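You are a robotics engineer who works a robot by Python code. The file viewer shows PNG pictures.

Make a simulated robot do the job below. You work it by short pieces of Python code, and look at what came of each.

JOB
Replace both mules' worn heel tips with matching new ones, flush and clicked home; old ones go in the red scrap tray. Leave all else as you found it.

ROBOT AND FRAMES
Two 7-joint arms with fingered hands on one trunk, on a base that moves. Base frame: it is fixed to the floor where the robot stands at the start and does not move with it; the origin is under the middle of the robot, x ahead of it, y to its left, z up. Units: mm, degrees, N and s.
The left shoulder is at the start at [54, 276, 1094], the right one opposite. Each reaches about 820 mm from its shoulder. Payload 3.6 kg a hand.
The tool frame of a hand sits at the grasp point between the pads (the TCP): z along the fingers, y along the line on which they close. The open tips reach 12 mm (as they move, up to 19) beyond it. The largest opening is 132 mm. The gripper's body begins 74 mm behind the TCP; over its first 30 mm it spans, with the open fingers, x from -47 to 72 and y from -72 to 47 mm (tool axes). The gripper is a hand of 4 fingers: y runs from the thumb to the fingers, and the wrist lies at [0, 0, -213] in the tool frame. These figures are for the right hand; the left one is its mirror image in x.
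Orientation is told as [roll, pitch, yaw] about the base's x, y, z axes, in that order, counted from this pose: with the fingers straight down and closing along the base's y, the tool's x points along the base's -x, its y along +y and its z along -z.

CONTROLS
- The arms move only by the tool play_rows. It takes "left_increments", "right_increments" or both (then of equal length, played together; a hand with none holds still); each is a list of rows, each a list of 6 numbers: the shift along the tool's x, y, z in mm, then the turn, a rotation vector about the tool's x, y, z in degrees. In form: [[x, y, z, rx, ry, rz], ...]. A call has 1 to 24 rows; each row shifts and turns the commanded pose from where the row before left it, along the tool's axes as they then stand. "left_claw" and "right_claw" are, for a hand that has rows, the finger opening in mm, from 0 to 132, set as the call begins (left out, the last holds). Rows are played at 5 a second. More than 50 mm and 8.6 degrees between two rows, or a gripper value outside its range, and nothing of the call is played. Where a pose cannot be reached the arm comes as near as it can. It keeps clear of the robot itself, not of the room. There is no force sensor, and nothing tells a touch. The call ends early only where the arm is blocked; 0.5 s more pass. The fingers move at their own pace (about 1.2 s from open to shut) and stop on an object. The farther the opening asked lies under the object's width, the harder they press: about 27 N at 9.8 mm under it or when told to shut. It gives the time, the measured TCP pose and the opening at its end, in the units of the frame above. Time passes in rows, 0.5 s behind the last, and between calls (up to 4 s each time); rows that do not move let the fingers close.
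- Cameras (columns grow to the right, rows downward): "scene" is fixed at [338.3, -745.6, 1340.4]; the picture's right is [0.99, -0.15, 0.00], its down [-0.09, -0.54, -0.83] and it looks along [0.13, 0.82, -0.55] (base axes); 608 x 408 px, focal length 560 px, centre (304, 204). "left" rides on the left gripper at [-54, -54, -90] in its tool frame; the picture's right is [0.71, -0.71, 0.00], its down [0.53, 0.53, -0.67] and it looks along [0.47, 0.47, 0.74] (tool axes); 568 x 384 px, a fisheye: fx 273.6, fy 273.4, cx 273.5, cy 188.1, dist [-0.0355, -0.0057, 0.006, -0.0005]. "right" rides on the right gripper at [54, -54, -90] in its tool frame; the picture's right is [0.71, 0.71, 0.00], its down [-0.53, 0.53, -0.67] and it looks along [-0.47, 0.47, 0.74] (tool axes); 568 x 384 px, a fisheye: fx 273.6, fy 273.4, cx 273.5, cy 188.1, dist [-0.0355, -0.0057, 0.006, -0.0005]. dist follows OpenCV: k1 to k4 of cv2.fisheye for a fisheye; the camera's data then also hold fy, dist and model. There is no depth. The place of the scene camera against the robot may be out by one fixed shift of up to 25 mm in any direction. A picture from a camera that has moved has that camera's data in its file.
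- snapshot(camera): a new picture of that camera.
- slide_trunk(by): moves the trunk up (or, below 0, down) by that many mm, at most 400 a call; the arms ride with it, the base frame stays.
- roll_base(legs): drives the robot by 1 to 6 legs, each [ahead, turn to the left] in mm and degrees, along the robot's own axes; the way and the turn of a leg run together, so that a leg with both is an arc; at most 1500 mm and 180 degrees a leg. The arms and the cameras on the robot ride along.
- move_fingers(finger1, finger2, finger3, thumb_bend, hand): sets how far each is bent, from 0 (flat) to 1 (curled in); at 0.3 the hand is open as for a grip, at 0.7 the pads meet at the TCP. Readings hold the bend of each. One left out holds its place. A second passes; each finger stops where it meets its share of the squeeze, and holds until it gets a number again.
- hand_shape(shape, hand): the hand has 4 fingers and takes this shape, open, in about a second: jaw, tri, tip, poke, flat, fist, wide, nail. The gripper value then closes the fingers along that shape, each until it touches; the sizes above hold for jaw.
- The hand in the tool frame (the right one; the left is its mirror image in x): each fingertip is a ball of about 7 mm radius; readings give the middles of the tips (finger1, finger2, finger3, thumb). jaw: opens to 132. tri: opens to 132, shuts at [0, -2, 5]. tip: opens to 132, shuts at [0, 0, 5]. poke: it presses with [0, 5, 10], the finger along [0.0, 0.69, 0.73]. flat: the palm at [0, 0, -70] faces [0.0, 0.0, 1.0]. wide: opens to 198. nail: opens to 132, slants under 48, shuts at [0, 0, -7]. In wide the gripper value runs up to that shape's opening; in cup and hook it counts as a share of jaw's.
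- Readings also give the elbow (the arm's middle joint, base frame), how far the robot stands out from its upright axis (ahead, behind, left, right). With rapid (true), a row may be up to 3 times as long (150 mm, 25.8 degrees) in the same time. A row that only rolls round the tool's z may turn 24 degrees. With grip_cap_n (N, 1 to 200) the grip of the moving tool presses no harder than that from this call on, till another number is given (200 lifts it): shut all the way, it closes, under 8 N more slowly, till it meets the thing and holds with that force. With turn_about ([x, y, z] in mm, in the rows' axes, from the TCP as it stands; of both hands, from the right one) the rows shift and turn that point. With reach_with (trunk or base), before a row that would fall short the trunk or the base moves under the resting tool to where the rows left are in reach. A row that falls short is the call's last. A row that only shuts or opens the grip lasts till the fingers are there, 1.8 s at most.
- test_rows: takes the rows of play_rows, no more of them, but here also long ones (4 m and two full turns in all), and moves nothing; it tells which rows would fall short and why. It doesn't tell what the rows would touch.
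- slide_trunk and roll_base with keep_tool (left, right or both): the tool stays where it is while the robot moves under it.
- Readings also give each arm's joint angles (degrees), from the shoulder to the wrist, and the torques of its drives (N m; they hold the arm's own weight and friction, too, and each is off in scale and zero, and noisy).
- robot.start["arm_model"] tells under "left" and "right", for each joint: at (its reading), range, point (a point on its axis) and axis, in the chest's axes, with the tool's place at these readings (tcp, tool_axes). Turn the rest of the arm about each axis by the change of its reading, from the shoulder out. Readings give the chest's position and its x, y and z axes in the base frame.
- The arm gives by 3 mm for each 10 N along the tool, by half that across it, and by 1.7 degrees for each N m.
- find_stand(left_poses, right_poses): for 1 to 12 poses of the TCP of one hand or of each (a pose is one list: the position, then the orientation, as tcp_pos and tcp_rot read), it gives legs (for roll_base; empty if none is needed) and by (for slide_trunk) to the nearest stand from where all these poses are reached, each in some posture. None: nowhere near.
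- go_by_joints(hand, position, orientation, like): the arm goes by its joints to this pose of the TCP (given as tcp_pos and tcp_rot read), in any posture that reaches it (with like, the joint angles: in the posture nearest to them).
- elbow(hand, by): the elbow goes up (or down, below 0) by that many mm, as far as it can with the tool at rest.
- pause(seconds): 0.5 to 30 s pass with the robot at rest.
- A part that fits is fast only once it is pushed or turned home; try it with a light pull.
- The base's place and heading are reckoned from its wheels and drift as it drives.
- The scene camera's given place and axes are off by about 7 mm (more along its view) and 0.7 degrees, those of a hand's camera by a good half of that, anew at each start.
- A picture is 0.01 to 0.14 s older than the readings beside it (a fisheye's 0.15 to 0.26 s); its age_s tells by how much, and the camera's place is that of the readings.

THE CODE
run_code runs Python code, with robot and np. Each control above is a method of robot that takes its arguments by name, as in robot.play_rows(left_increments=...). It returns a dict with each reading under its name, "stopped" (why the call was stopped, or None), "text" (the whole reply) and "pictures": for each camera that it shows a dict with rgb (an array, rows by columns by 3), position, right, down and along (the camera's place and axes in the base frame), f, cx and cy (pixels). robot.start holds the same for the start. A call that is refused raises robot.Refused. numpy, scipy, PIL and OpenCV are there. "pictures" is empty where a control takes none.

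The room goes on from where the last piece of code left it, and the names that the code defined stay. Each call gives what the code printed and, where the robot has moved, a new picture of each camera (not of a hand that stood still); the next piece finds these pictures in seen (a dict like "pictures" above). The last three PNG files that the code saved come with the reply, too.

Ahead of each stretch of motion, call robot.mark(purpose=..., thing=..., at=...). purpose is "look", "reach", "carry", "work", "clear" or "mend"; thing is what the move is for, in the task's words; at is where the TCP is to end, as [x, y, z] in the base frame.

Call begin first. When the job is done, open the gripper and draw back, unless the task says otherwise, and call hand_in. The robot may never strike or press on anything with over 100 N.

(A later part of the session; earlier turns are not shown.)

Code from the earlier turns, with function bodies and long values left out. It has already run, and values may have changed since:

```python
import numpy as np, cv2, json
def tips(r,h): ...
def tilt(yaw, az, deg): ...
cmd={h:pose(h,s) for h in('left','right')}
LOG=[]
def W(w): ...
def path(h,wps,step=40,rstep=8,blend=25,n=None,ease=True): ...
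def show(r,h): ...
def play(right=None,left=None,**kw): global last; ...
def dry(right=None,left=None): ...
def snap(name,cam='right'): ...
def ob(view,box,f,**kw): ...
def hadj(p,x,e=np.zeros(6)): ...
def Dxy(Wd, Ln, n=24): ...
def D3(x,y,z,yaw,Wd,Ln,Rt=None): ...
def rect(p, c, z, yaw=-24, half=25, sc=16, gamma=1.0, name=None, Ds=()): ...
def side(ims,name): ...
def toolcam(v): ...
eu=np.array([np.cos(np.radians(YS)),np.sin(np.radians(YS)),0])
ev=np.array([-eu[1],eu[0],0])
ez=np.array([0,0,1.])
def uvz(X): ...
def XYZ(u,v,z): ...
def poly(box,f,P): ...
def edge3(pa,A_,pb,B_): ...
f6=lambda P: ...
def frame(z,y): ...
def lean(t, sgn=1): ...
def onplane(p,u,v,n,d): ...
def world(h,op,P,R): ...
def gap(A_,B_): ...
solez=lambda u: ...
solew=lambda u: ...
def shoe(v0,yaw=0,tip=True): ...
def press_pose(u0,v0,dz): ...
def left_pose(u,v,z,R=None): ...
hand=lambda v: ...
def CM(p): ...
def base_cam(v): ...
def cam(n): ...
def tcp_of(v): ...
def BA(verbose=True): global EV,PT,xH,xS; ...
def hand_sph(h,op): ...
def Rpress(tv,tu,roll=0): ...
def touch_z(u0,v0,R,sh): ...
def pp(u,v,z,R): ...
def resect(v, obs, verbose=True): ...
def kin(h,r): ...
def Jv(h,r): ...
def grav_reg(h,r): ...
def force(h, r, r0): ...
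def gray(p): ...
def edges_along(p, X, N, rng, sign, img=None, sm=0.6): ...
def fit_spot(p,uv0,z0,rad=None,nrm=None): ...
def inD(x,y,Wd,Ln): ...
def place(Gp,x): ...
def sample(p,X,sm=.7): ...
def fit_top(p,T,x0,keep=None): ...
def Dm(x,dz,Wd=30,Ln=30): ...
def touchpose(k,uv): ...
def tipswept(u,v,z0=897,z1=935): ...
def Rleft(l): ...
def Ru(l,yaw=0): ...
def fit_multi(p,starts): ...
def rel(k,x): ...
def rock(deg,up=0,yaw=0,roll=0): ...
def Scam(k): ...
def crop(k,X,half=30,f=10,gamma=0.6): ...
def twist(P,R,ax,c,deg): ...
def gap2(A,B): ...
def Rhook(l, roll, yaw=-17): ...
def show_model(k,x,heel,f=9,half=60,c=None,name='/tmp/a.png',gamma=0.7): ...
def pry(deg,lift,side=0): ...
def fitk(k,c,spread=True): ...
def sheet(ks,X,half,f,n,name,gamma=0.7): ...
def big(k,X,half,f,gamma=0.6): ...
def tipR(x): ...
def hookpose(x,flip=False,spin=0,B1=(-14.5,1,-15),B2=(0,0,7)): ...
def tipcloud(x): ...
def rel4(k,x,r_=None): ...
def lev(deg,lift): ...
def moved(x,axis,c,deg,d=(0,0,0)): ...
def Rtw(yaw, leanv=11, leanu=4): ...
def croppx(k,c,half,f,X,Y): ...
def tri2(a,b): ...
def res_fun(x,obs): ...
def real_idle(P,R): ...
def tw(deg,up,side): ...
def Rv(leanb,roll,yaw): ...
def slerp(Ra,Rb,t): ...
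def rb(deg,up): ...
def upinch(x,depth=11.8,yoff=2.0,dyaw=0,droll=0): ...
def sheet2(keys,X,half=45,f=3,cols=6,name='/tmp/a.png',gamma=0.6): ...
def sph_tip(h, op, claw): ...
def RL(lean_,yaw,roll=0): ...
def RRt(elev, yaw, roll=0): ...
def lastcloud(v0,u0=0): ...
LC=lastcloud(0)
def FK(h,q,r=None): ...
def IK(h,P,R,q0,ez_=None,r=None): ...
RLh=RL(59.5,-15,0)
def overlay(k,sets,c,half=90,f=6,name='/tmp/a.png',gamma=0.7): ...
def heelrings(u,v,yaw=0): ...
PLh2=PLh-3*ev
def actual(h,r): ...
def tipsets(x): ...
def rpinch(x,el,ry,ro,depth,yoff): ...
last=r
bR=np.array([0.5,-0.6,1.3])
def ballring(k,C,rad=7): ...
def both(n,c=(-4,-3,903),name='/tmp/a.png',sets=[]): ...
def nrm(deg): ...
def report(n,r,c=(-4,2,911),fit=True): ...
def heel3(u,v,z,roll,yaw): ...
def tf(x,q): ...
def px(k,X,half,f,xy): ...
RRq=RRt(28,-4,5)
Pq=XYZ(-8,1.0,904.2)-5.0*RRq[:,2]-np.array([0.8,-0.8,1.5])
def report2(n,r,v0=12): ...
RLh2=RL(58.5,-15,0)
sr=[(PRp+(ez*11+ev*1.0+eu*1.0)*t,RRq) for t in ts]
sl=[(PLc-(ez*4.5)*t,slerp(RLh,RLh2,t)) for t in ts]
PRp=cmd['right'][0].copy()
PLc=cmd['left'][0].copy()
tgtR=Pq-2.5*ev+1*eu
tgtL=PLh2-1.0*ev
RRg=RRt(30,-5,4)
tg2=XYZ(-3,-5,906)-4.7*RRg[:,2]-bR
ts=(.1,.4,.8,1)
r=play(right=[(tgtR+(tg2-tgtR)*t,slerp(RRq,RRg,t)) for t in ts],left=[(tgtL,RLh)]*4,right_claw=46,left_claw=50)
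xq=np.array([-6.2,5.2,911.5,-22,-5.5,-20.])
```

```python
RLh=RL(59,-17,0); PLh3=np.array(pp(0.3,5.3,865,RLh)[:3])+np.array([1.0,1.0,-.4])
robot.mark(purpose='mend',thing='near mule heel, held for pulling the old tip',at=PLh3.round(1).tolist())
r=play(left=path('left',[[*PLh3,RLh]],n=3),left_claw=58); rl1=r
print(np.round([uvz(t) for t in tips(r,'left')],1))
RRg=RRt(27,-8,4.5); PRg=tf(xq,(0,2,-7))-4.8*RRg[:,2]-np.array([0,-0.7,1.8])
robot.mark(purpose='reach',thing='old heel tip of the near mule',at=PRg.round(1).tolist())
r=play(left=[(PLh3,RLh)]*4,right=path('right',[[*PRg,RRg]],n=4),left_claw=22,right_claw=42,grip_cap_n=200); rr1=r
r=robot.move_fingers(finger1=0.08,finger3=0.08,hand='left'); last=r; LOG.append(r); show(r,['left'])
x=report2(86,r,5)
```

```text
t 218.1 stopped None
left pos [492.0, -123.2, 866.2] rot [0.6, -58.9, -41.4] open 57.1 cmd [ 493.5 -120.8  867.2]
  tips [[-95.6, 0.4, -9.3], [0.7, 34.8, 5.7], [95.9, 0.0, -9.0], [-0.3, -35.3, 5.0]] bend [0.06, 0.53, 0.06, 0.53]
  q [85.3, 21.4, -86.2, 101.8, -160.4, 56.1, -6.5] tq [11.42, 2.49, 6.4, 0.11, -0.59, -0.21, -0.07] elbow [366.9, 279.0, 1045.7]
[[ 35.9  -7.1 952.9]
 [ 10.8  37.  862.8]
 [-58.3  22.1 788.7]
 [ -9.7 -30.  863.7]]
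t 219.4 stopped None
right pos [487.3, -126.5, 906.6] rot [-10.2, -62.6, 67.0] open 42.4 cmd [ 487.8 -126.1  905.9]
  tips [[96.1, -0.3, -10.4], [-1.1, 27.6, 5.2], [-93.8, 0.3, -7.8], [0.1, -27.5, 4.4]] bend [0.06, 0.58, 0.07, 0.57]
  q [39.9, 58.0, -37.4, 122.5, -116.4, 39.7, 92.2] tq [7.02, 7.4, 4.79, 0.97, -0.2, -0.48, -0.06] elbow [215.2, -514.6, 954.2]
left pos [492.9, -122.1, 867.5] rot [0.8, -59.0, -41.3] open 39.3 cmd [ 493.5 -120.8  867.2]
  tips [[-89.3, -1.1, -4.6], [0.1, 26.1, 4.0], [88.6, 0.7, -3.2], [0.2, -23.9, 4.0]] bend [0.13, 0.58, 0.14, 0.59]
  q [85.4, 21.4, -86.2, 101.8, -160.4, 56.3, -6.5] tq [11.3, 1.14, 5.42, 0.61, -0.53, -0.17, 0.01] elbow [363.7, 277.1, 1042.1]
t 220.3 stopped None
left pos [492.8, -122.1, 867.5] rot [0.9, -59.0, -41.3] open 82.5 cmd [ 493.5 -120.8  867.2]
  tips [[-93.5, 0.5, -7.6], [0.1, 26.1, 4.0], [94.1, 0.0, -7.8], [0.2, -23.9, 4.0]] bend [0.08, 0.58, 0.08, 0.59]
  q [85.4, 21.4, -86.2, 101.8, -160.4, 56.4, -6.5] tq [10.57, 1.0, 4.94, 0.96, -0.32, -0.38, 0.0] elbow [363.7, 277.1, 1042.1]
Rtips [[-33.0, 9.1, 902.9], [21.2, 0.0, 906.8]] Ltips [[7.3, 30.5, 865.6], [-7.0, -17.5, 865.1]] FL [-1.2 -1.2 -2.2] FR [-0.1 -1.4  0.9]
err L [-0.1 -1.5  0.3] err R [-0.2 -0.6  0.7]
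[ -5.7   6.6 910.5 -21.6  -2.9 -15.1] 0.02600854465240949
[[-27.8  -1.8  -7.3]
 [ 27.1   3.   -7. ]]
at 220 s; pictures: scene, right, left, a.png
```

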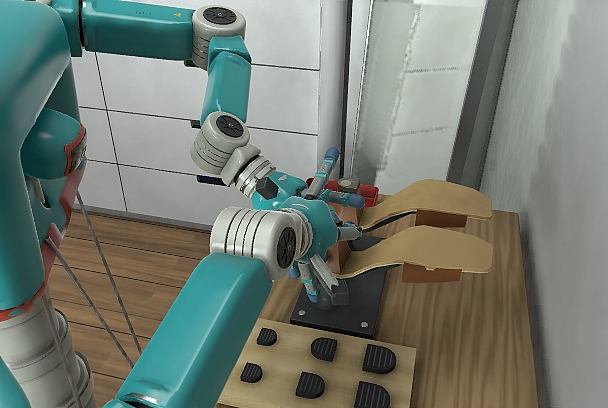

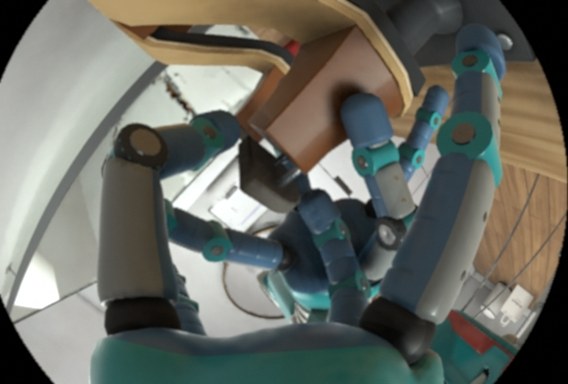

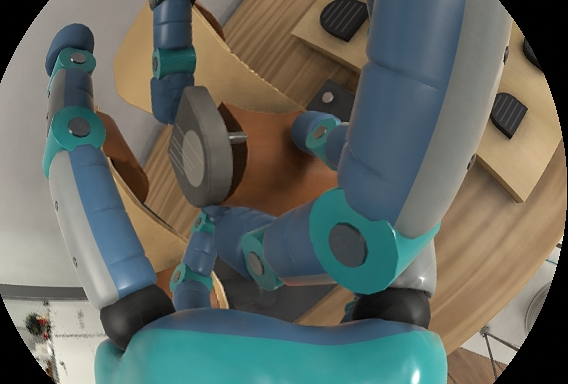

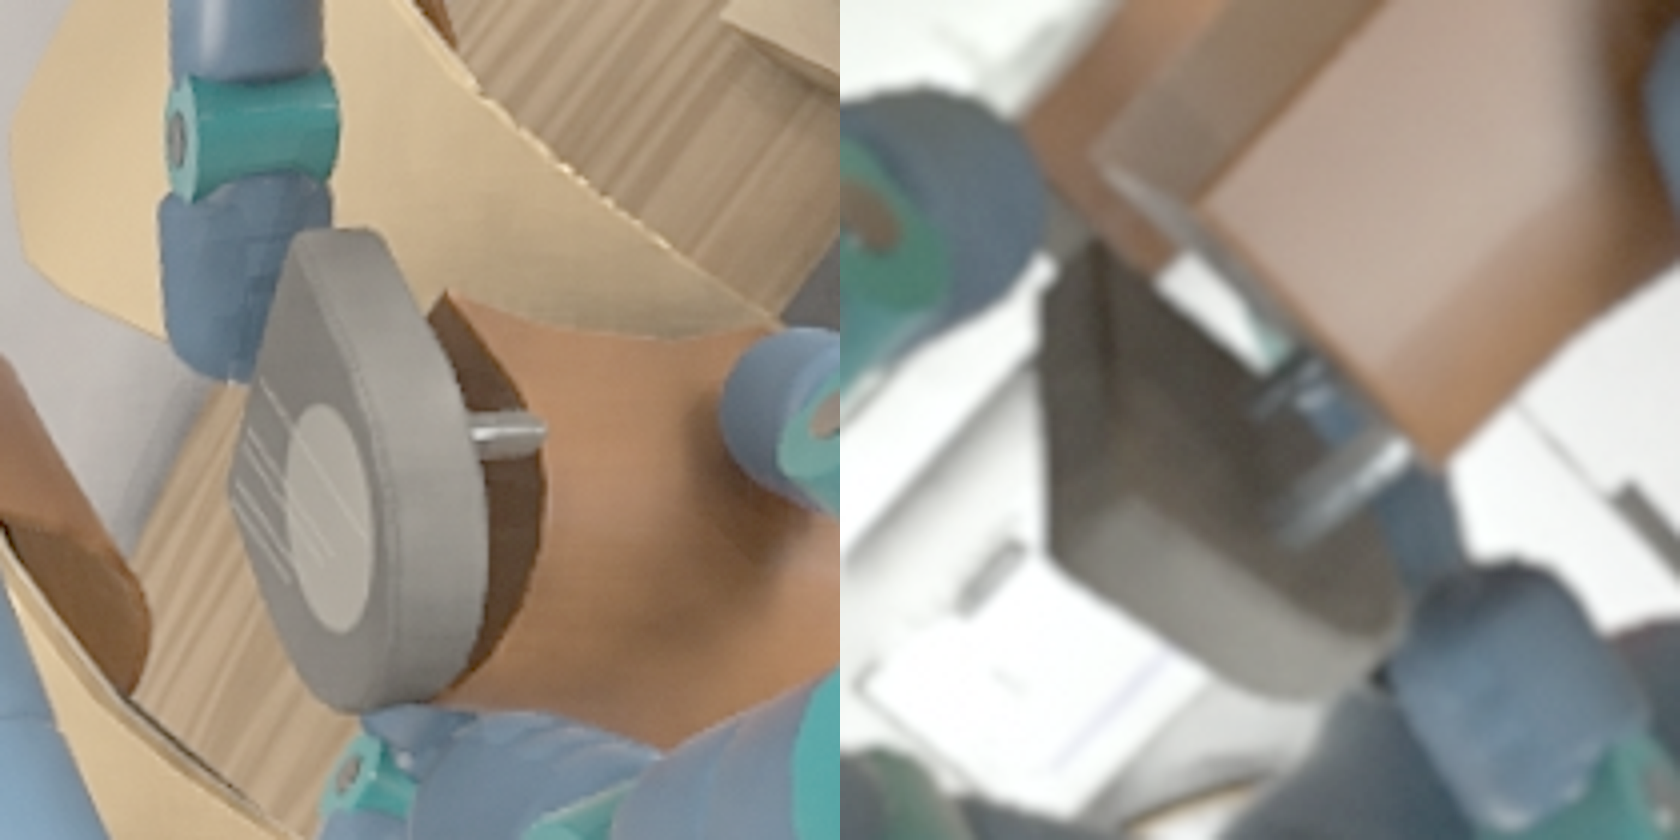

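```python
PRc=PRg+1.6*ev-1.0*ez+0.3*eu
robot.mark(purpose='reach',thing='old heel tip of the near mule',at=PRc.round(1).tolist())
r=play(right=[(PRc,RRg)]*4,right_claw=10,grip_cap_n=200)
r=robot.move_fingers(finger1=0.08,finger3=0.08,hand='right'); last=r; LOG.append(r); show(r,['right'])
x=report2(87,r,6)
```

```text
t 221.6 stopped None
right pos [489.4, -124.6, 903.8] rot [-10.3, -62.4, 66.9] open 28.2 cmd [ 488.7 -124.7  904.9]
  tips [[88.1, 0.1, -2.7], [0.5, 20.4, 5.3], [-86.1, -0.2, -0.3], [-0.2, -18.1, 4.2]] bend [0.15, 0.62, 0.16, 0.62]
  q [39.9, 57.6, -37.5, 122.2, -117.0, 39.8, 92.3] tq [7.03, 7.25, 4.8, 1.51, 0.13, -0.52, -0.1] elbow [214.0, -514.0, 950.6]
t 222.5 stopped None
right pos [489.4, -124.6, 903.8] rot [-10.3, -62.5, 67.0] open 81.4 cmd [ 488.7 -124.7  904.9]
  tips [[93.7, 0.0, -8.0], [0.5, 20.4, 5.3], [-93.9, 0.0, -7.9], [-0.2, -18.1, 4.2]] bend [0.08, 0.62, 0.09, 0.62]
  q [39.9, 57.6, -37.5, 122.3, -117.0, 39.8, 92.4] tq [7.14, 7.07, 4.82, 1.64, 0.12, -0.5, -0.09] elbow [216.5, -511.6, 950.3]
Rtips [[-24.7, 10.0, 899.3], [13.1, 3.9, 903.6]] Ltips [[7.0, 30.0, 865.6], [-7.2, -17.9, 865.2]] FL [-0.8  1.2 -1.6] FR [-1.9 -1.1  0.8]
err L [-0.3 -2.   0.4] err R [ 0.6  0.4 -1.1]
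[ -6.3   6.2 910.5 -21.6  -2.5 -19.2] 0.023756399938101
[[-19.9   1.7 -10.5]
 [ 18.2   7.3  -8. ]]
at 223 s; pictures: scene, right, a.png
```

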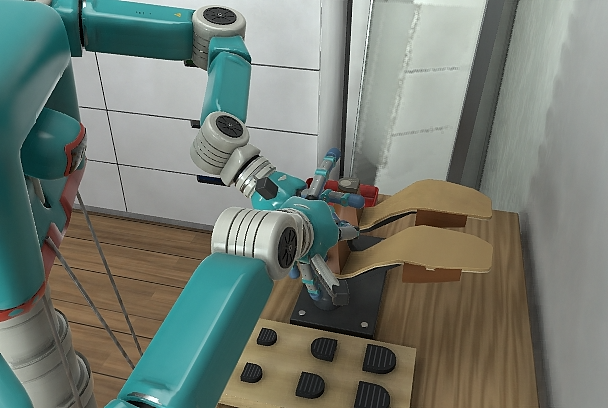

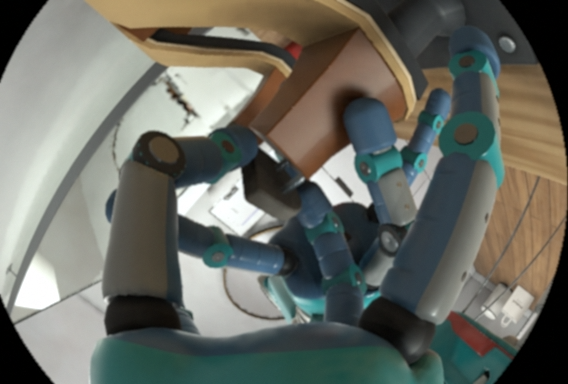

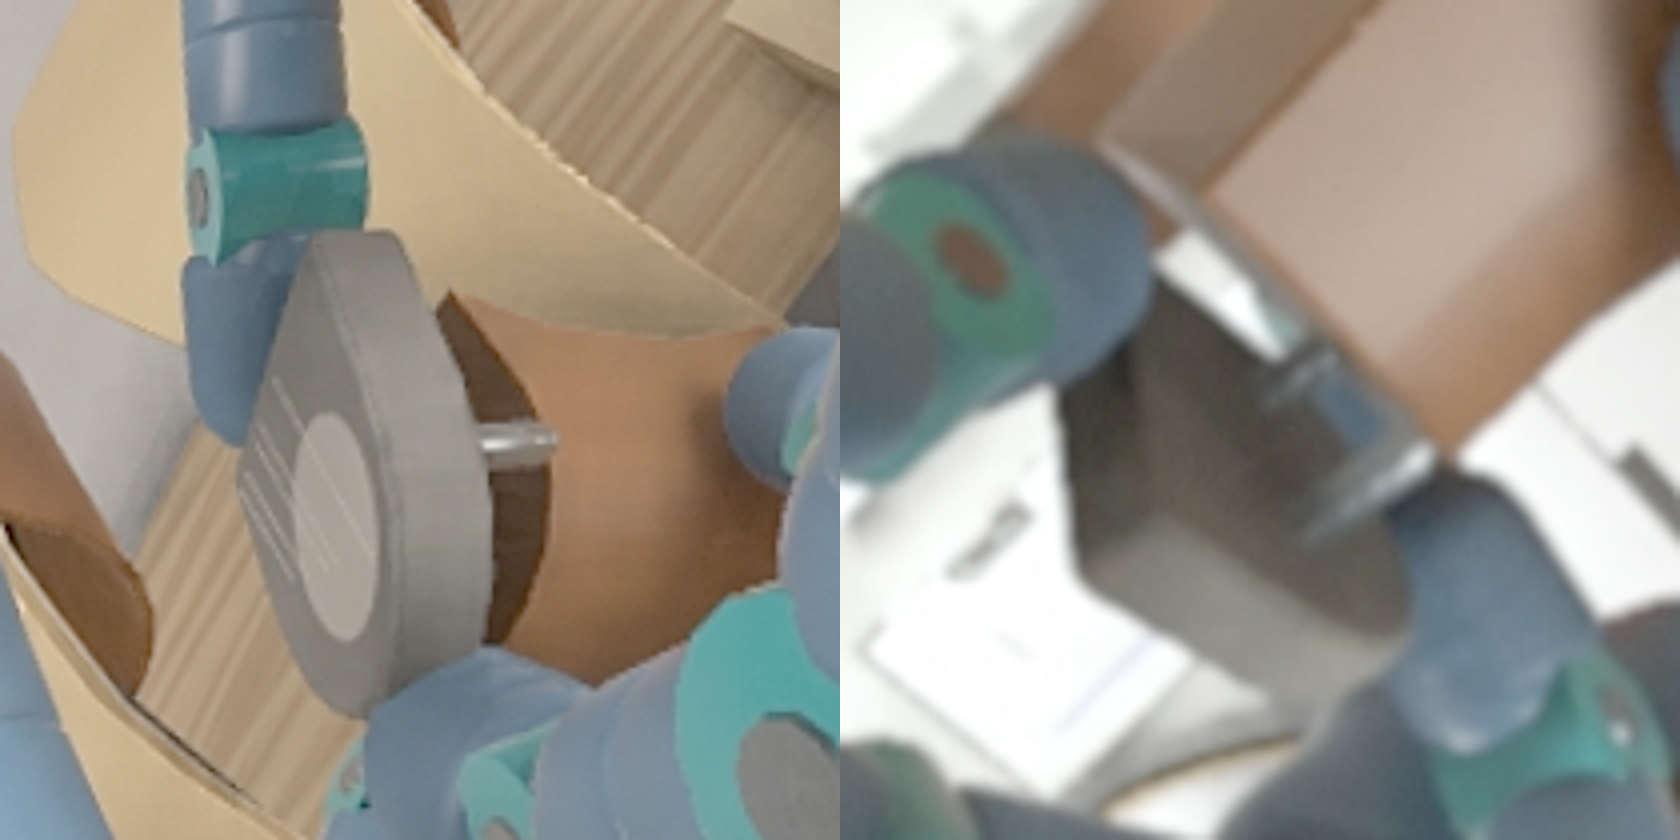

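```python
PRp=cmd['right'][0].copy(); PLc=cmd['left'][0].copy(); RLh2=RL(58.3,-17,0)
ts=(.1,.3,.5,.7,.9,1)
sr=[(PRp+(ez*17+ev*1.5)*t,RRg) for t in ts]
sl=[(PLc-(ez*10.5)*t,slerp(RLh,RLh2,t)) for t in ts]
robot.mark(purpose='work',thing='jammed old tip of the near mule, pulled out',at=sr[-1][0].round(1).tolist())
r=play(right=sr,left=sl)
x=report2(88,r,7)
```

```text
t 224.2 stopped None
right pos [488.5, -123.2, 923.5] rot [-10.6, -62.6, 67.5] open 79.5 cmd [ 489.3 -123.4  921.9]
  tips [[93.7, 0.0, -8.0], [0.2, 0.6, -5.5], [-93.9, 0.0, -7.9], [0.0, -6.2, -2.2]] bend [0.08, 0.76, 0.09, 0.66]
  q [42.5, 58.7, -37.3, 122.8, -115.2, 40.8, 93.7] tq [7.47, 7.46, 4.66, 0.64, -0.08, -0.46, -0.09] elbow [223.7, -514.6, 964.7]
left pos [491.5, -123.0, 865.7] rot [0.8, -59.0, -41.4] open 82.6 cmd [ 493.5 -120.8  856.7]
  tips [[-93.5, 0.5, -7.6], [0.1, 26.1, 4.0], [94.1, 0.0, -7.8], [0.2, -23.9, 4.0]] bend [0.08, 0.58, 0.08, 0.59]
  q [85.1, 21.3, -86.1, 101.5, -160.7, 56.2, -6.6] tq [5.48, 0.9, -1.38, -0.25, 2.89, 0.03, 0.03] elbow [365.8, 278.4, 1041.0]
Rtips [[-8.3, -1.2, 925.8], [-1.1, 0.8, 925.0]] Ltips [[6.5, 29.1, 863.7], [-7.9, -18.8, 863.3]] FL [ -2.7   0.5 -17.3] FR [-0.1  0.  -0.2]
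err L [-0.9 -2.9  9. ] err R [-0.8 -0.2  1.6]
[359.7 234.5 664.6 -46.3  58.4  78.8] 0.12625046479934704
[[-302.1  378.  -156.2]
 [-301.2  370.9 -153.9]]
at 224 s; pictures: scene, right, a.png
```

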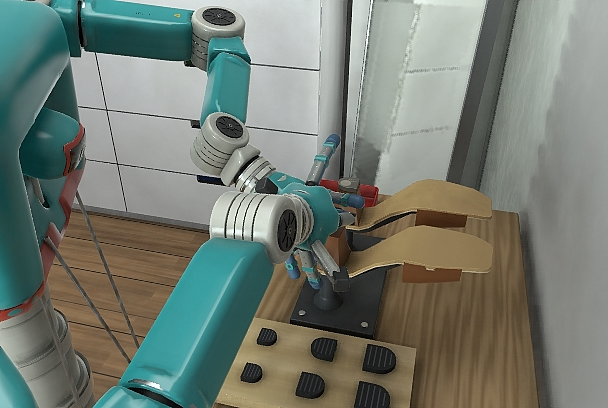

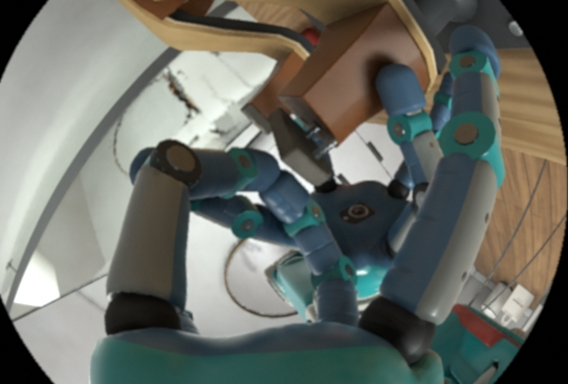

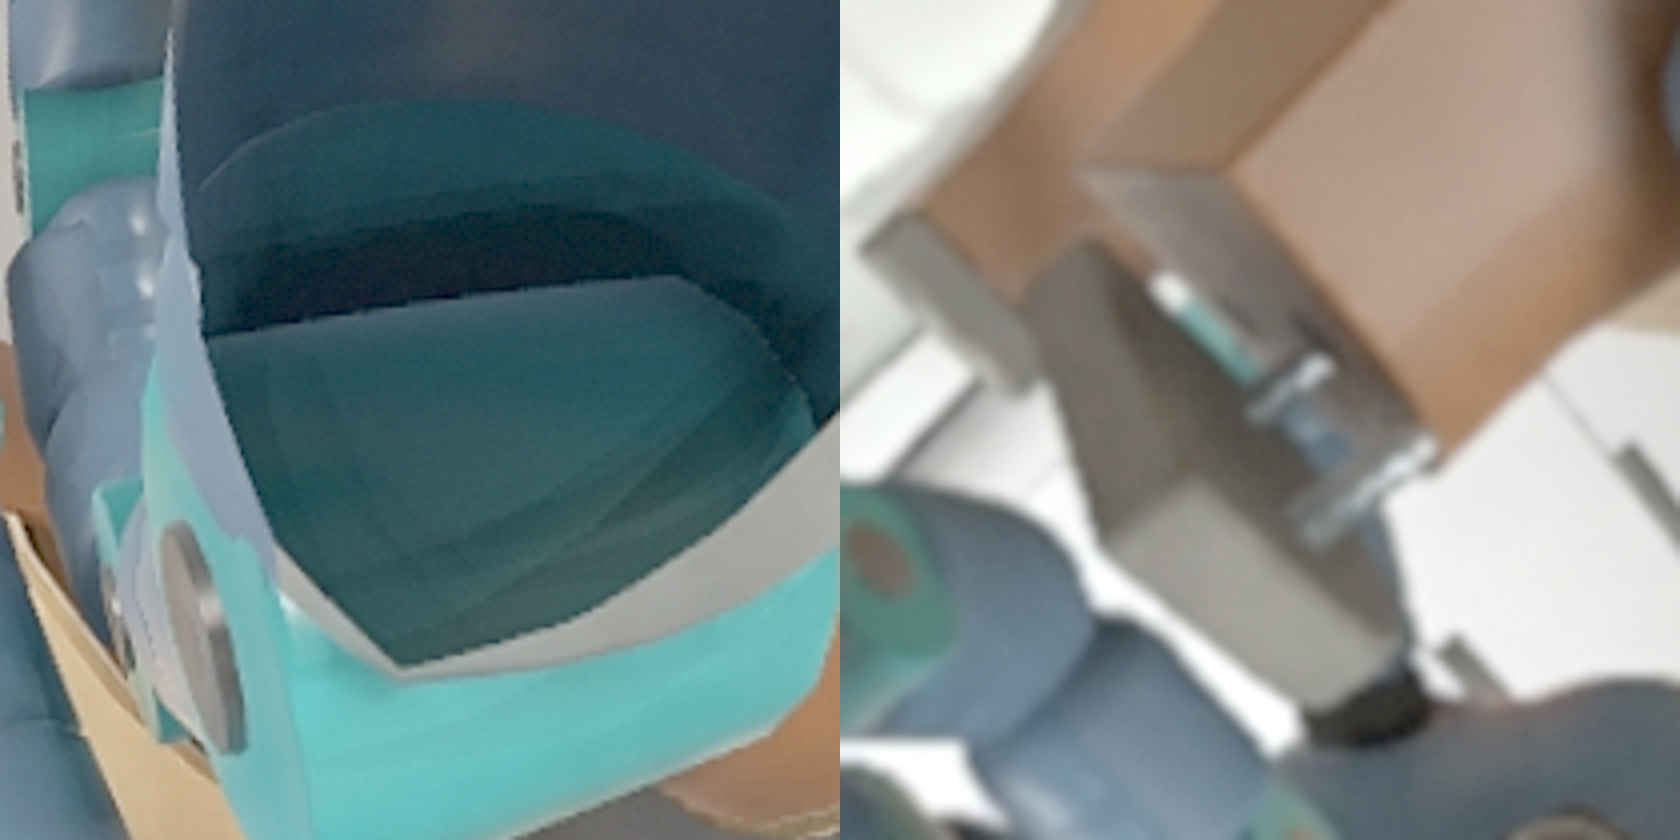

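```python
xq=np.array([-6.2,6.2,910.5,-21.7,-3,-17.]); TIPC=tipcloud(xq); SN=shoe(6,-2,False)
AL=actual('left',last); print('now',gap2(actual('right',last),AL))
for el,ry in ((38,30),(42,35),(35,25)):
    R=RRt(el,ry,0); C=tf(xq,(28.5,-11,-4)); P=C-5*R[:,2]
    for d in (0,-15):
        B=world('right',[170,0,170,0],P+d*tipR(xq)[:,0],R)
        print(el,ry,d,np.round(uvz(C),1),gap2(B,AL)[:3],gap2(B,SN)[:2],gap2(B,TIPC)[:2])
    print(IK('right',P,R,last['right_joint angles'],980))
```

```text
now (-5.8, 16, 82, [-73.0, -37.0, 966.0])
38 30 0 [ 17.8 -12.9 914.9] (5.9, 53, 14) (12.4, 29) (2.0, 29)
38 30 -15 [ 17.8 -12.9 914.9] (0.1, 52, 14) (9.7, 59) (-0.5, 29)
(array([ 55.8,  49.3, -34.9,  86.6, -67.9,  77.5,  32.1]), 0.0, array([ 281., -464.,  980.]))
42 35 0 [ 17.8 -12.9 914.9] (3.3, 53, 14) (12.6, 29) (2.5, 29)
42 35 -15 [ 17.8 -12.9 914.9] (-3.8, 51, 14) (9.8, 59) (-0.9, 29)
(array([ 58. ,  45.7, -33. ,  83.1, -71.6,  85.5,  30.2]), 0.0, array([ 295., -447.,  980.]))
35 25 0 [ 17.8 -12.9 914.9] (8.3, 53, 14) (12.2, 29) (1.5, 29)
35 25 -15 [ 17.8 -12.9 914.9] (3.3, 52, 14) (9.6, 59) (-0.2, 29)
(array([ 53.5,  52.4, -36.1,  90.6, -66. ,  70. ,  34.6]), 0.0, array([ 269., -479.,  980.]))
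at 224 s; pictures: none, as the robot has not moved
```

```python
RRp=RRt(32,28,0); Cs=tf(xq,(27.5,-10.5,-4)); Ps=Cs-5*RRp[:,2]-np.array([0,-0.5,1.0])
sr=path('right',[[*(XYZ(12,-14,928)),slerp(RRg,RRp,.45)],[*(XYZ(23,-18,923)),slerp(RRg,RRp,.8)],[*Ps,RRp]],step=10,rstep=6,blend=5)
for s in sr:
    B=world('right',[165,0,165,0],*s); print(np.round(uvz(s[0]+5*s[1][:,2]),1),gap2(B,AL)[:3],gap2(B,SN)[0],gap2(B,TIPC)[0])
if dry(right=sr):
    robot.mark(purpose='mend',thing='front corner of the jammed old tip',at=Ps.round(1).tolist())
    r=play(right=sr,right_claw=4); rr1=r
    x=report2(89,r,6)
```

```text
[ -2.6   5.4 920.6] (0.2, 17, 82) 13.5 0.1
[  2.7  -0.3 922.4] (2.6, 54, 11) 18.9 0.6
[  8.   -6.  924.3] (3.3, 54, 12) 20.0 0.3
[ 12.9 -10.1 924.7] (4.2, 54, 14) 20.5 -0.7
[ 17.  -12.  922.7] (4.9, 54, 14) 18.9 1.2
[ 20.2 -13.4 920.3] (6.8, 54, 14) 17.1 4.3
[ 18.5 -12.5 916. ] (8.6, 54, 14) 13.1 2.1
[ 16.8 -11.7 913.6] (9.0, 53, 14) 10.7 0.4
t 226.8 stopped None
right pos [504.3, -152.3, 918.4] rot [-0.3, -58.0, 94.1] open 4.9 cmd [ 504.1 -151.   916.3]
  tips [[96.2, -0.6, -10.0], [-0.2, 8.2, 5.3], [-96.0, 0.0, -9.3], [0.7, -8.1, 5.0]] bend [0.05, 0.69, 0.05, 0.69]
  q [53.6, 52.0, -36.6, 88.3, -61.7, 70.9, 29.5] tq [9.54, 7.03, 4.6, 0.71, 0.63, -0.15, -0.1] elbow [269.8, -481.4, 978.9]
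Rtips [[10.0, -16.3, 915.7], [24.8, -9.3, 915.2]] Ltips [[6.5, 29.1, 863.8], [-7.9, -18.8, 863.3]] FL [ -2.7   0.3 -16.5] FR [0. 0. 0.]
err L [-0.9 -2.9  9. ] err R [ 0.7 -1.   2.1]
[ -6.6   6.  909.6 -21.4  -2.4 -19.6] 0.027196001608828773
[[ 23.3 -15.7  -3.1]
 [ 34.9  -4.4  -0.8]]
at 227 s; pictures: scene, right, a.png
```

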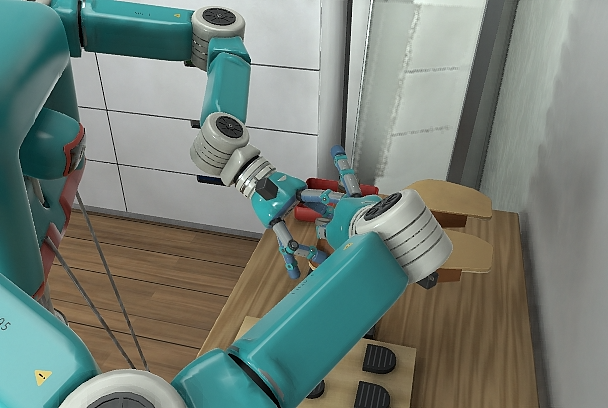

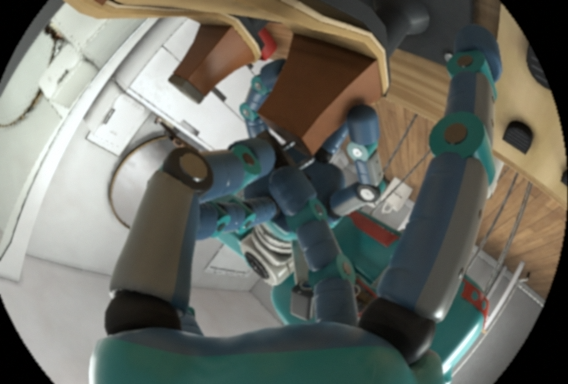

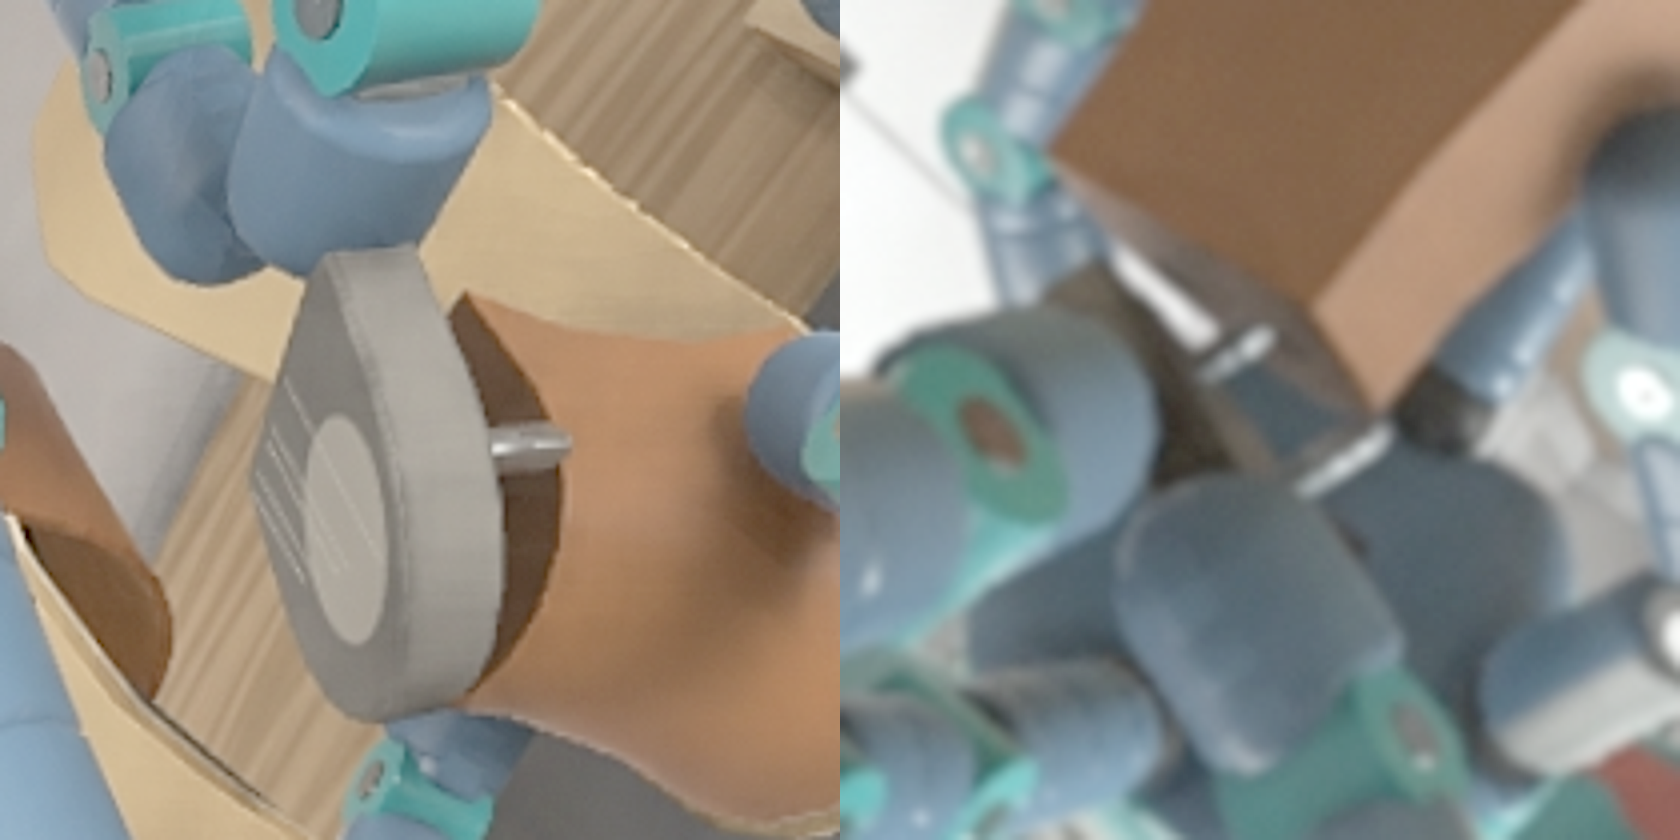

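```python
xq=np.array([-6.6,6.0,909.8,-21.4,-2.6,-19.]); Rq=tipR(xq)
PRp=cmd['right'][0].copy(); PLc=cmd['left'][0].copy()
xh=Rq[:,0].copy(); xh[2]=0; xh/=np.linalg.norm(xh)
P1=PRp+Rq[:,1]*5.2-Rq[:,2]*1.0
sr=[(PRp+(P1-PRp)*.5,RRp),(P1,RRp)]+[(P1-xh*d,RRp) for d in (2,4.5,7,9)]
sl=[(PLc-ez*d,RLh2) for d in (.5,1.5,2.5,3,3,3)]
robot.mark(purpose='work',thing='jammed old tip of the near mule, swivelled loose',at=sr[-1][0].round(1).tolist())
r=play(right=sr,left=sl)
x=report2(90,r,6)
```

```text
t 228.5 stopped None
right pos [504.3, -145.6, 916.0] rot [-0.5, -57.8, 94.1] open 3.9 cmd [ 500.7 -141.9  913.5]
  tips [[96.2, -0.6, -10.0], [0.1, 4.0, 3.0], [-96.0, 0.0, -9.3], [0.0, -9.2, 4.6]] bend [0.05, 0.72, 0.05, 0.69]
  q [53.7, 51.5, -37.1, 88.9, -62.5, 69.9, 30.2] tq [9.61, 4.04, 3.91, 2.62, 1.77, -0.01, -0.05] elbow [272.5, -477.1, 979.7]
left pos [491.4, -122.7, 865.5] rot [0.5, -59.4, -41.2] open 82.5 cmd [ 493.5 -120.8  853.7]
  tips [[-93.5, 0.5, -7.6], [0.0, 27.9, 5.0], [94.1, 0.0, -7.8], [0.2, -23.9, 4.0]] bend [0.08, 0.58, 0.08, 0.59]
  q [84.9, 21.4, -86.0, 101.7, -161.1, 56.1, -6.5] tq [3.24, 0.34, -3.11, -0.79, 3.57, -0.2, 0.0] elbow [362.9, 277.0, 1040.3]
Rtips [[12.0, -10.1, 914.3], [23.0, -2.7, 913.6]] Ltips [[7.8, 30.7, 863.1], [-8.1, -18.6, 863.2]] FL [  0.2  -1.5 -23.1] FR [-5.7  3.7  0.6]
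err L [-1.1 -2.6 11.8] err R [ 4.8 -1.9  2.5]
[ -7.5   7.6 910.2 -22.6  -2.5 -20.1] 0.03313491163121905
[[24.4 -9.7 -3.6]
 [32.3  0.8 -1.1]]
at 228 s; pictures: scene, right, a.png
```

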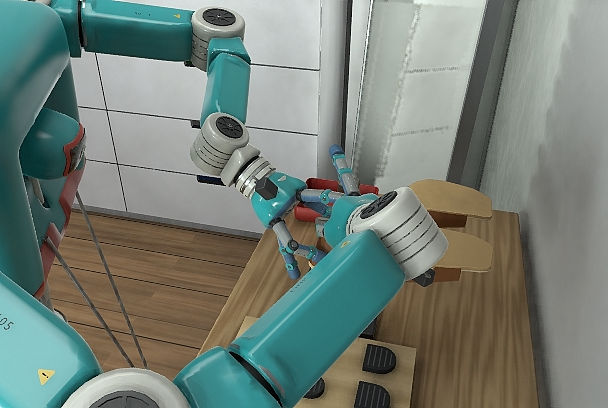

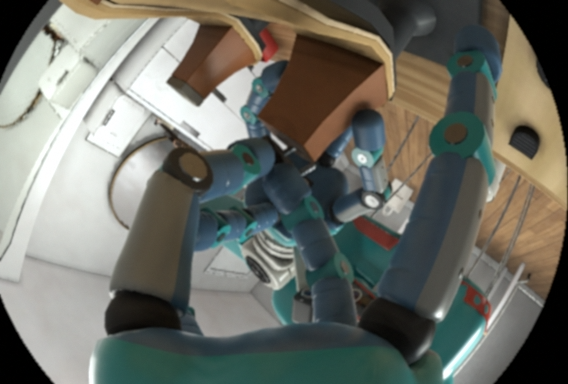

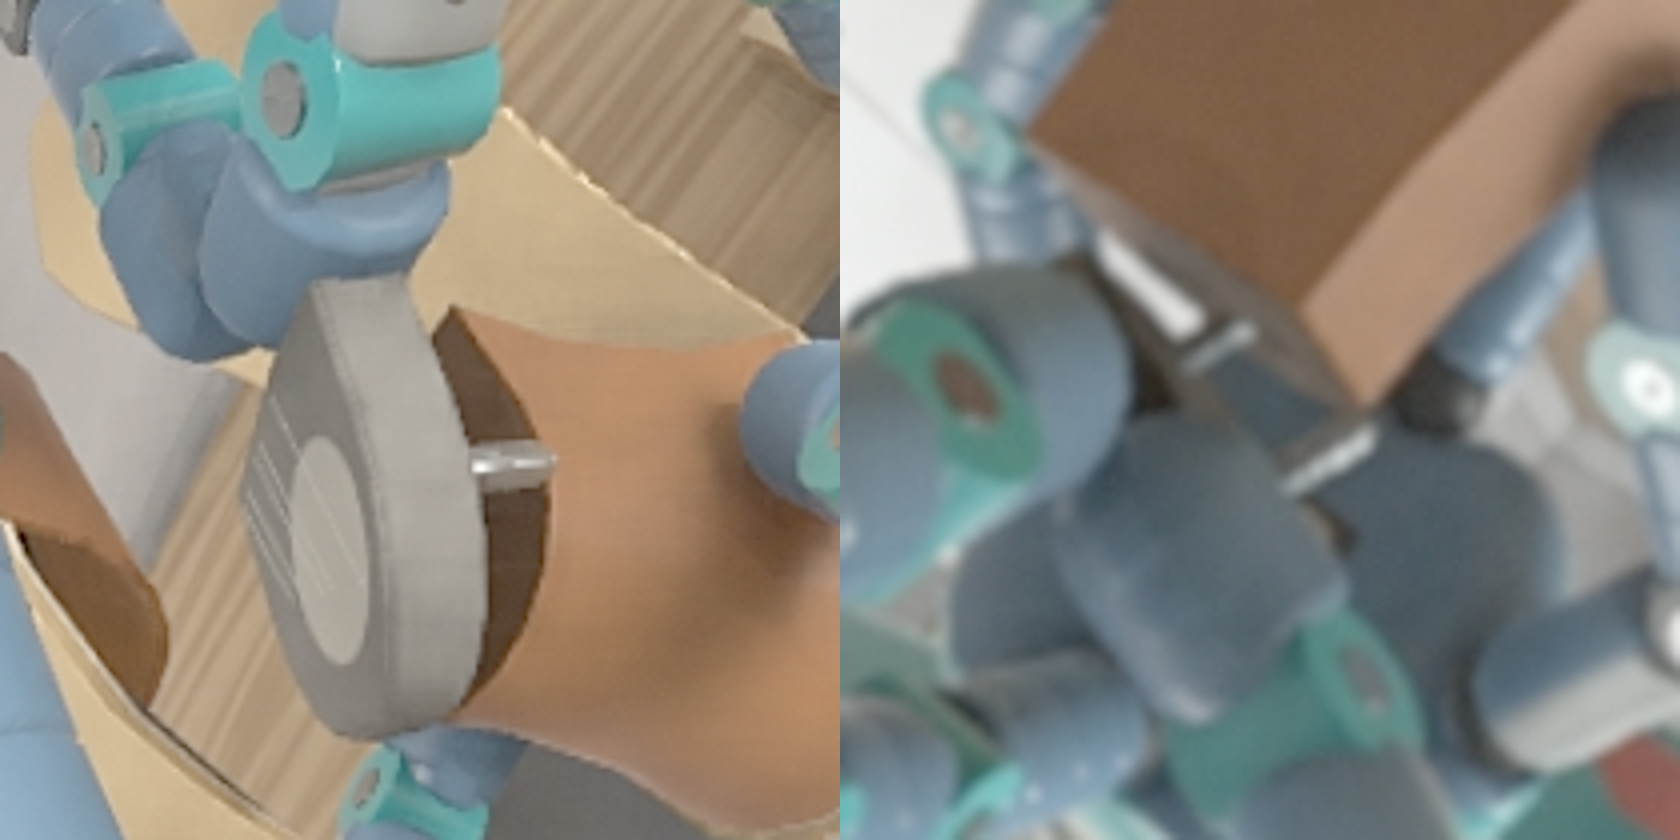

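```python
PRp=cmd['right'][0].copy(); PLc=cmd['left'][0].copy()
ts=(.12,.35,.6,.85,1)
sr=[(PRp+(-eu*11+ev*0.5-ez*1.5)*t,RRp) for t in ts]
sl=[(PLc+(-ez*2.5+eu*5-ev*2)*t,RLh2) for t in ts]
robot.mark(purpose='work',thing='jammed old tip of the near mule, swivelled loose',at=sr[-1][0].round(1).tolist())
r=play(right=sr,left=sl)
x=report2(91,r,8)
```

```text
t 230.0 stopped None
right pos [499.3, -142.3, 915.6] rot [-1.0, -57.6, 94.3] open 3.4 cmd [ 490.9 -136.9  912. ]
  tips [[96.2, -0.6, -10.0], [-0.1, -0.6, 1.8], [-96.0, 0.0, -9.3], [0.7, -9.9, 6.4]] bend [0.05, 0.74, 0.05, 0.69]
  q [53.0, 52.1, -37.1, 90.9, -63.0, 68.7, 31.2] tq [8.37, -0.72, 1.42, 6.26, 3.78, 1.69, -0.06] elbow [269.4, -479.7, 973.9]
left pos [491.6, -122.2, 864.7] rot [0.4, -59.2, -40.8] open 82.7 cmd [ 497.2 -124.6  851.2]
  tips [[-93.5, 0.5, -7.6], [0.4, 27.7, 5.3], [94.1, 0.0, -7.8], [-0.2, -23.1, 4.3]] bend [0.08, 0.58, 0.08, 0.59]
  q [84.8, 21.1, -85.9, 101.3, -161.0, 56.2, -6.5] tq [3.26, 0.12, -3.68, -3.72, 3.19, -0.36, -0.19] elbow [364.6, 275.2, 1040.1]
Rtips [[10.6, -7.8, 914.7], [17.3, -0.4, 911.7]] Ltips [[7.6, 31.1, 861.7], [-7.3, -17.4, 862.6]] FL [ 12.9  -5.9 -28.8] FR [-19.1   4.8   0.1]
err L [-6.1 -0.1 13.5] err R [ 9.9 -1.4  3.6]
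[ -7.8   8.8 909.5 -23.3  -2.8 -20.4] 0.031949739491699054
[[23.1 -9.3 -2.4]
 [26.6  0.5 -2.1]]
at 230 s; pictures: scene, right, a.png
```

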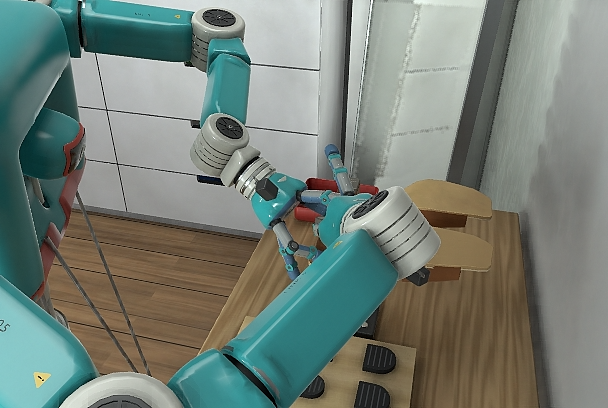

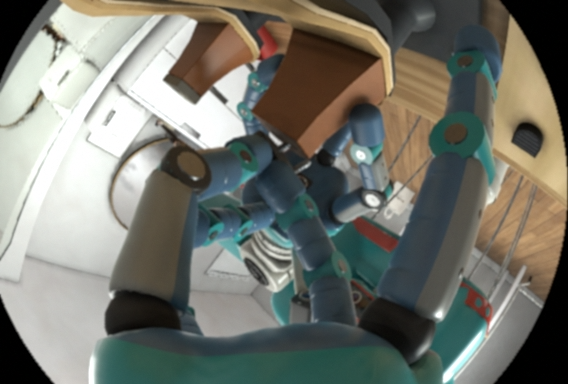

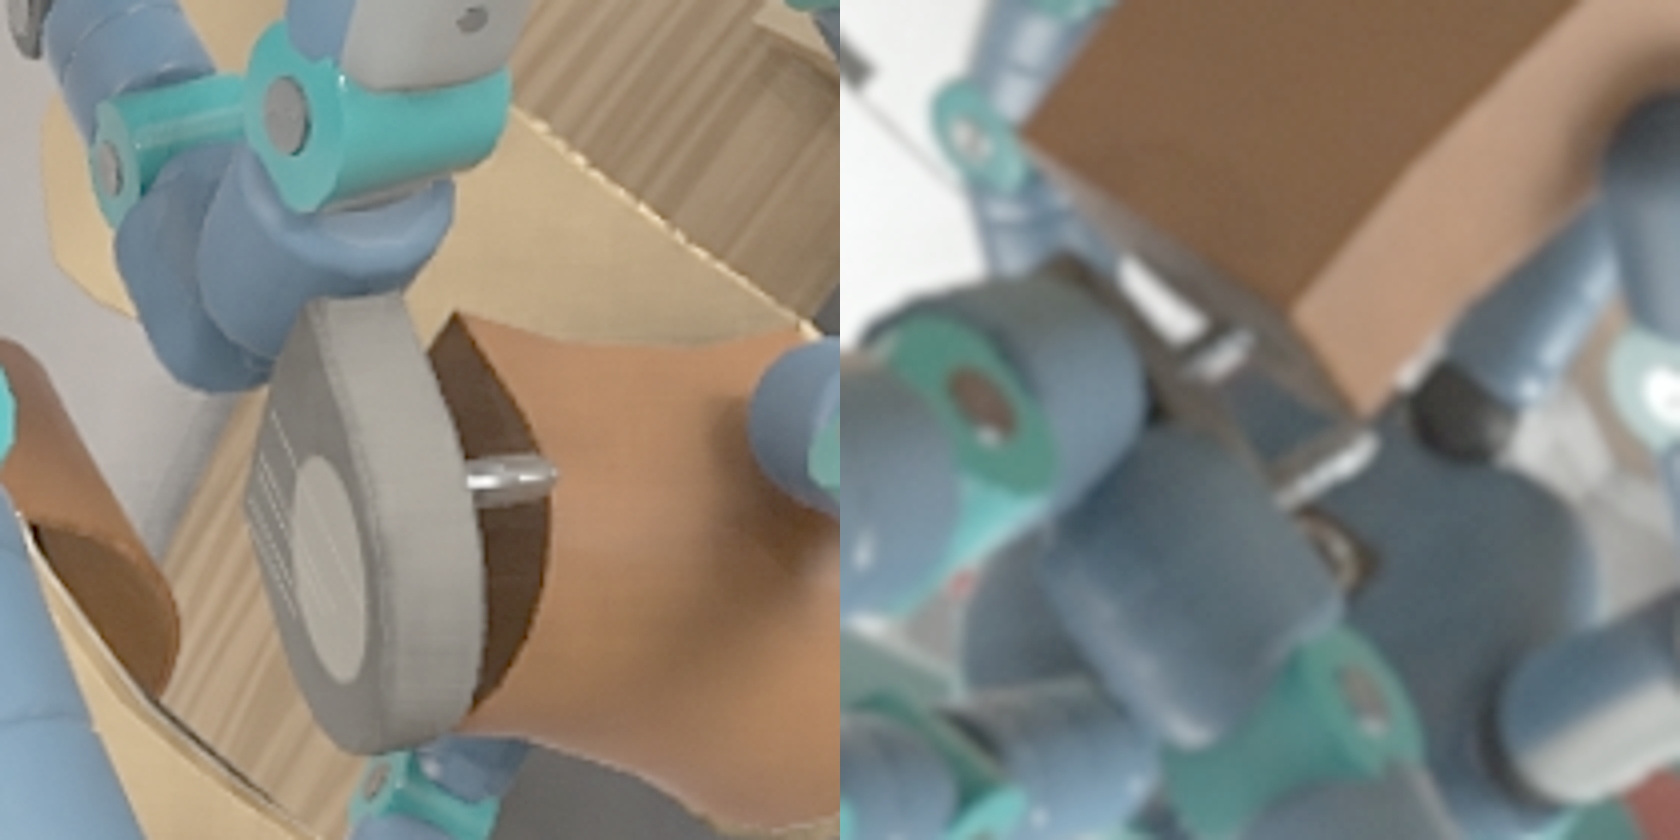

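```python
PRp=cmd['right'][0].copy(); PLc=cmd['left'][0].copy()
ts=(.12,.35,.6,.85,1)
sr=[(PRp+(-eu*8-ev*6-ez*2.5)*t,RRp) for t in ts]
sl=[(PLc+(-ez*2+eu*3+ev*1)*t,RLh2) for t in ts]
robot.mark(purpose='work',thing='jammed old tip of the near mule, swivelled loose',at=sr[-1][0].round(1).tolist())
r=play(right=sr,left=sl)
x=report2(92,r,7)
sheet2(['L89','L91','L92'],XYZ(-4,3,903),half=70,f=4,cols=3,name='/tmp/b.png',gamma=0.55)
```

```text
t 231.4 stopped None
right pos [492.6, -146.0, 913.8] rot [-1.5, -57.7, 93.9] open 3.5 cmd [ 481.1 -139.2  909.5]
  tips [[96.2, -0.6, -10.0], [0.2, -2.4, -0.8], [-96.0, 0.0, -9.3], [-0.3, -10.7, 6.1]] bend [0.05, 0.76, 0.05, 0.69]
  q [51.6, 53.3, -36.6, 93.2, -63.2, 67.4, 32.0] tq [6.77, -1.39, 0.21, 9.01, 5.1, 2.87, -0.08] elbow [263.8, -483.4, 976.5]
left pos [492.0, -122.6, 864.4] rot [0.5, -59.2, -41.0] open 82.7 cmd [ 500.4 -124.9  849.2]
  tips [[-93.5, 0.5, -7.6], [0.3, 28.2, 3.5], [94.1, 0.0, -7.8], [-0.2, -23.1, 4.3]] bend [0.08, 0.58, 0.08, 0.59]
  q [84.8, 21.0, -86.0, 101.2, -161.1, 56.1, -6.6] tq [2.35, 0.96, -5.39, -5.55, 3.4, -0.06, -0.08] elbow [364.6, 275.2, 1040.1]
Rtips [[8.6, -15.2, 914.1], [13.4, -6.0, 910.9]] Ltips [[6.9, 31.8, 862.5], [-6.9, -17.6, 862.3]] FL [ 18.3  -6.1 -33.6] FR [-27.2   2.    1.1]
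err L [-8.6 -1.3 15.2] err R [13.3 -1.5  4.3]
[ -8.4   8.4 909.9 -22.9  -2.9 -20.5] 0.02948490792205963
[[ 24.1 -15.4  -6.1]
 [ 25.1  -4.7  -5.3]]
at 231 s; pictures: scene, right, a.png, b.png
```

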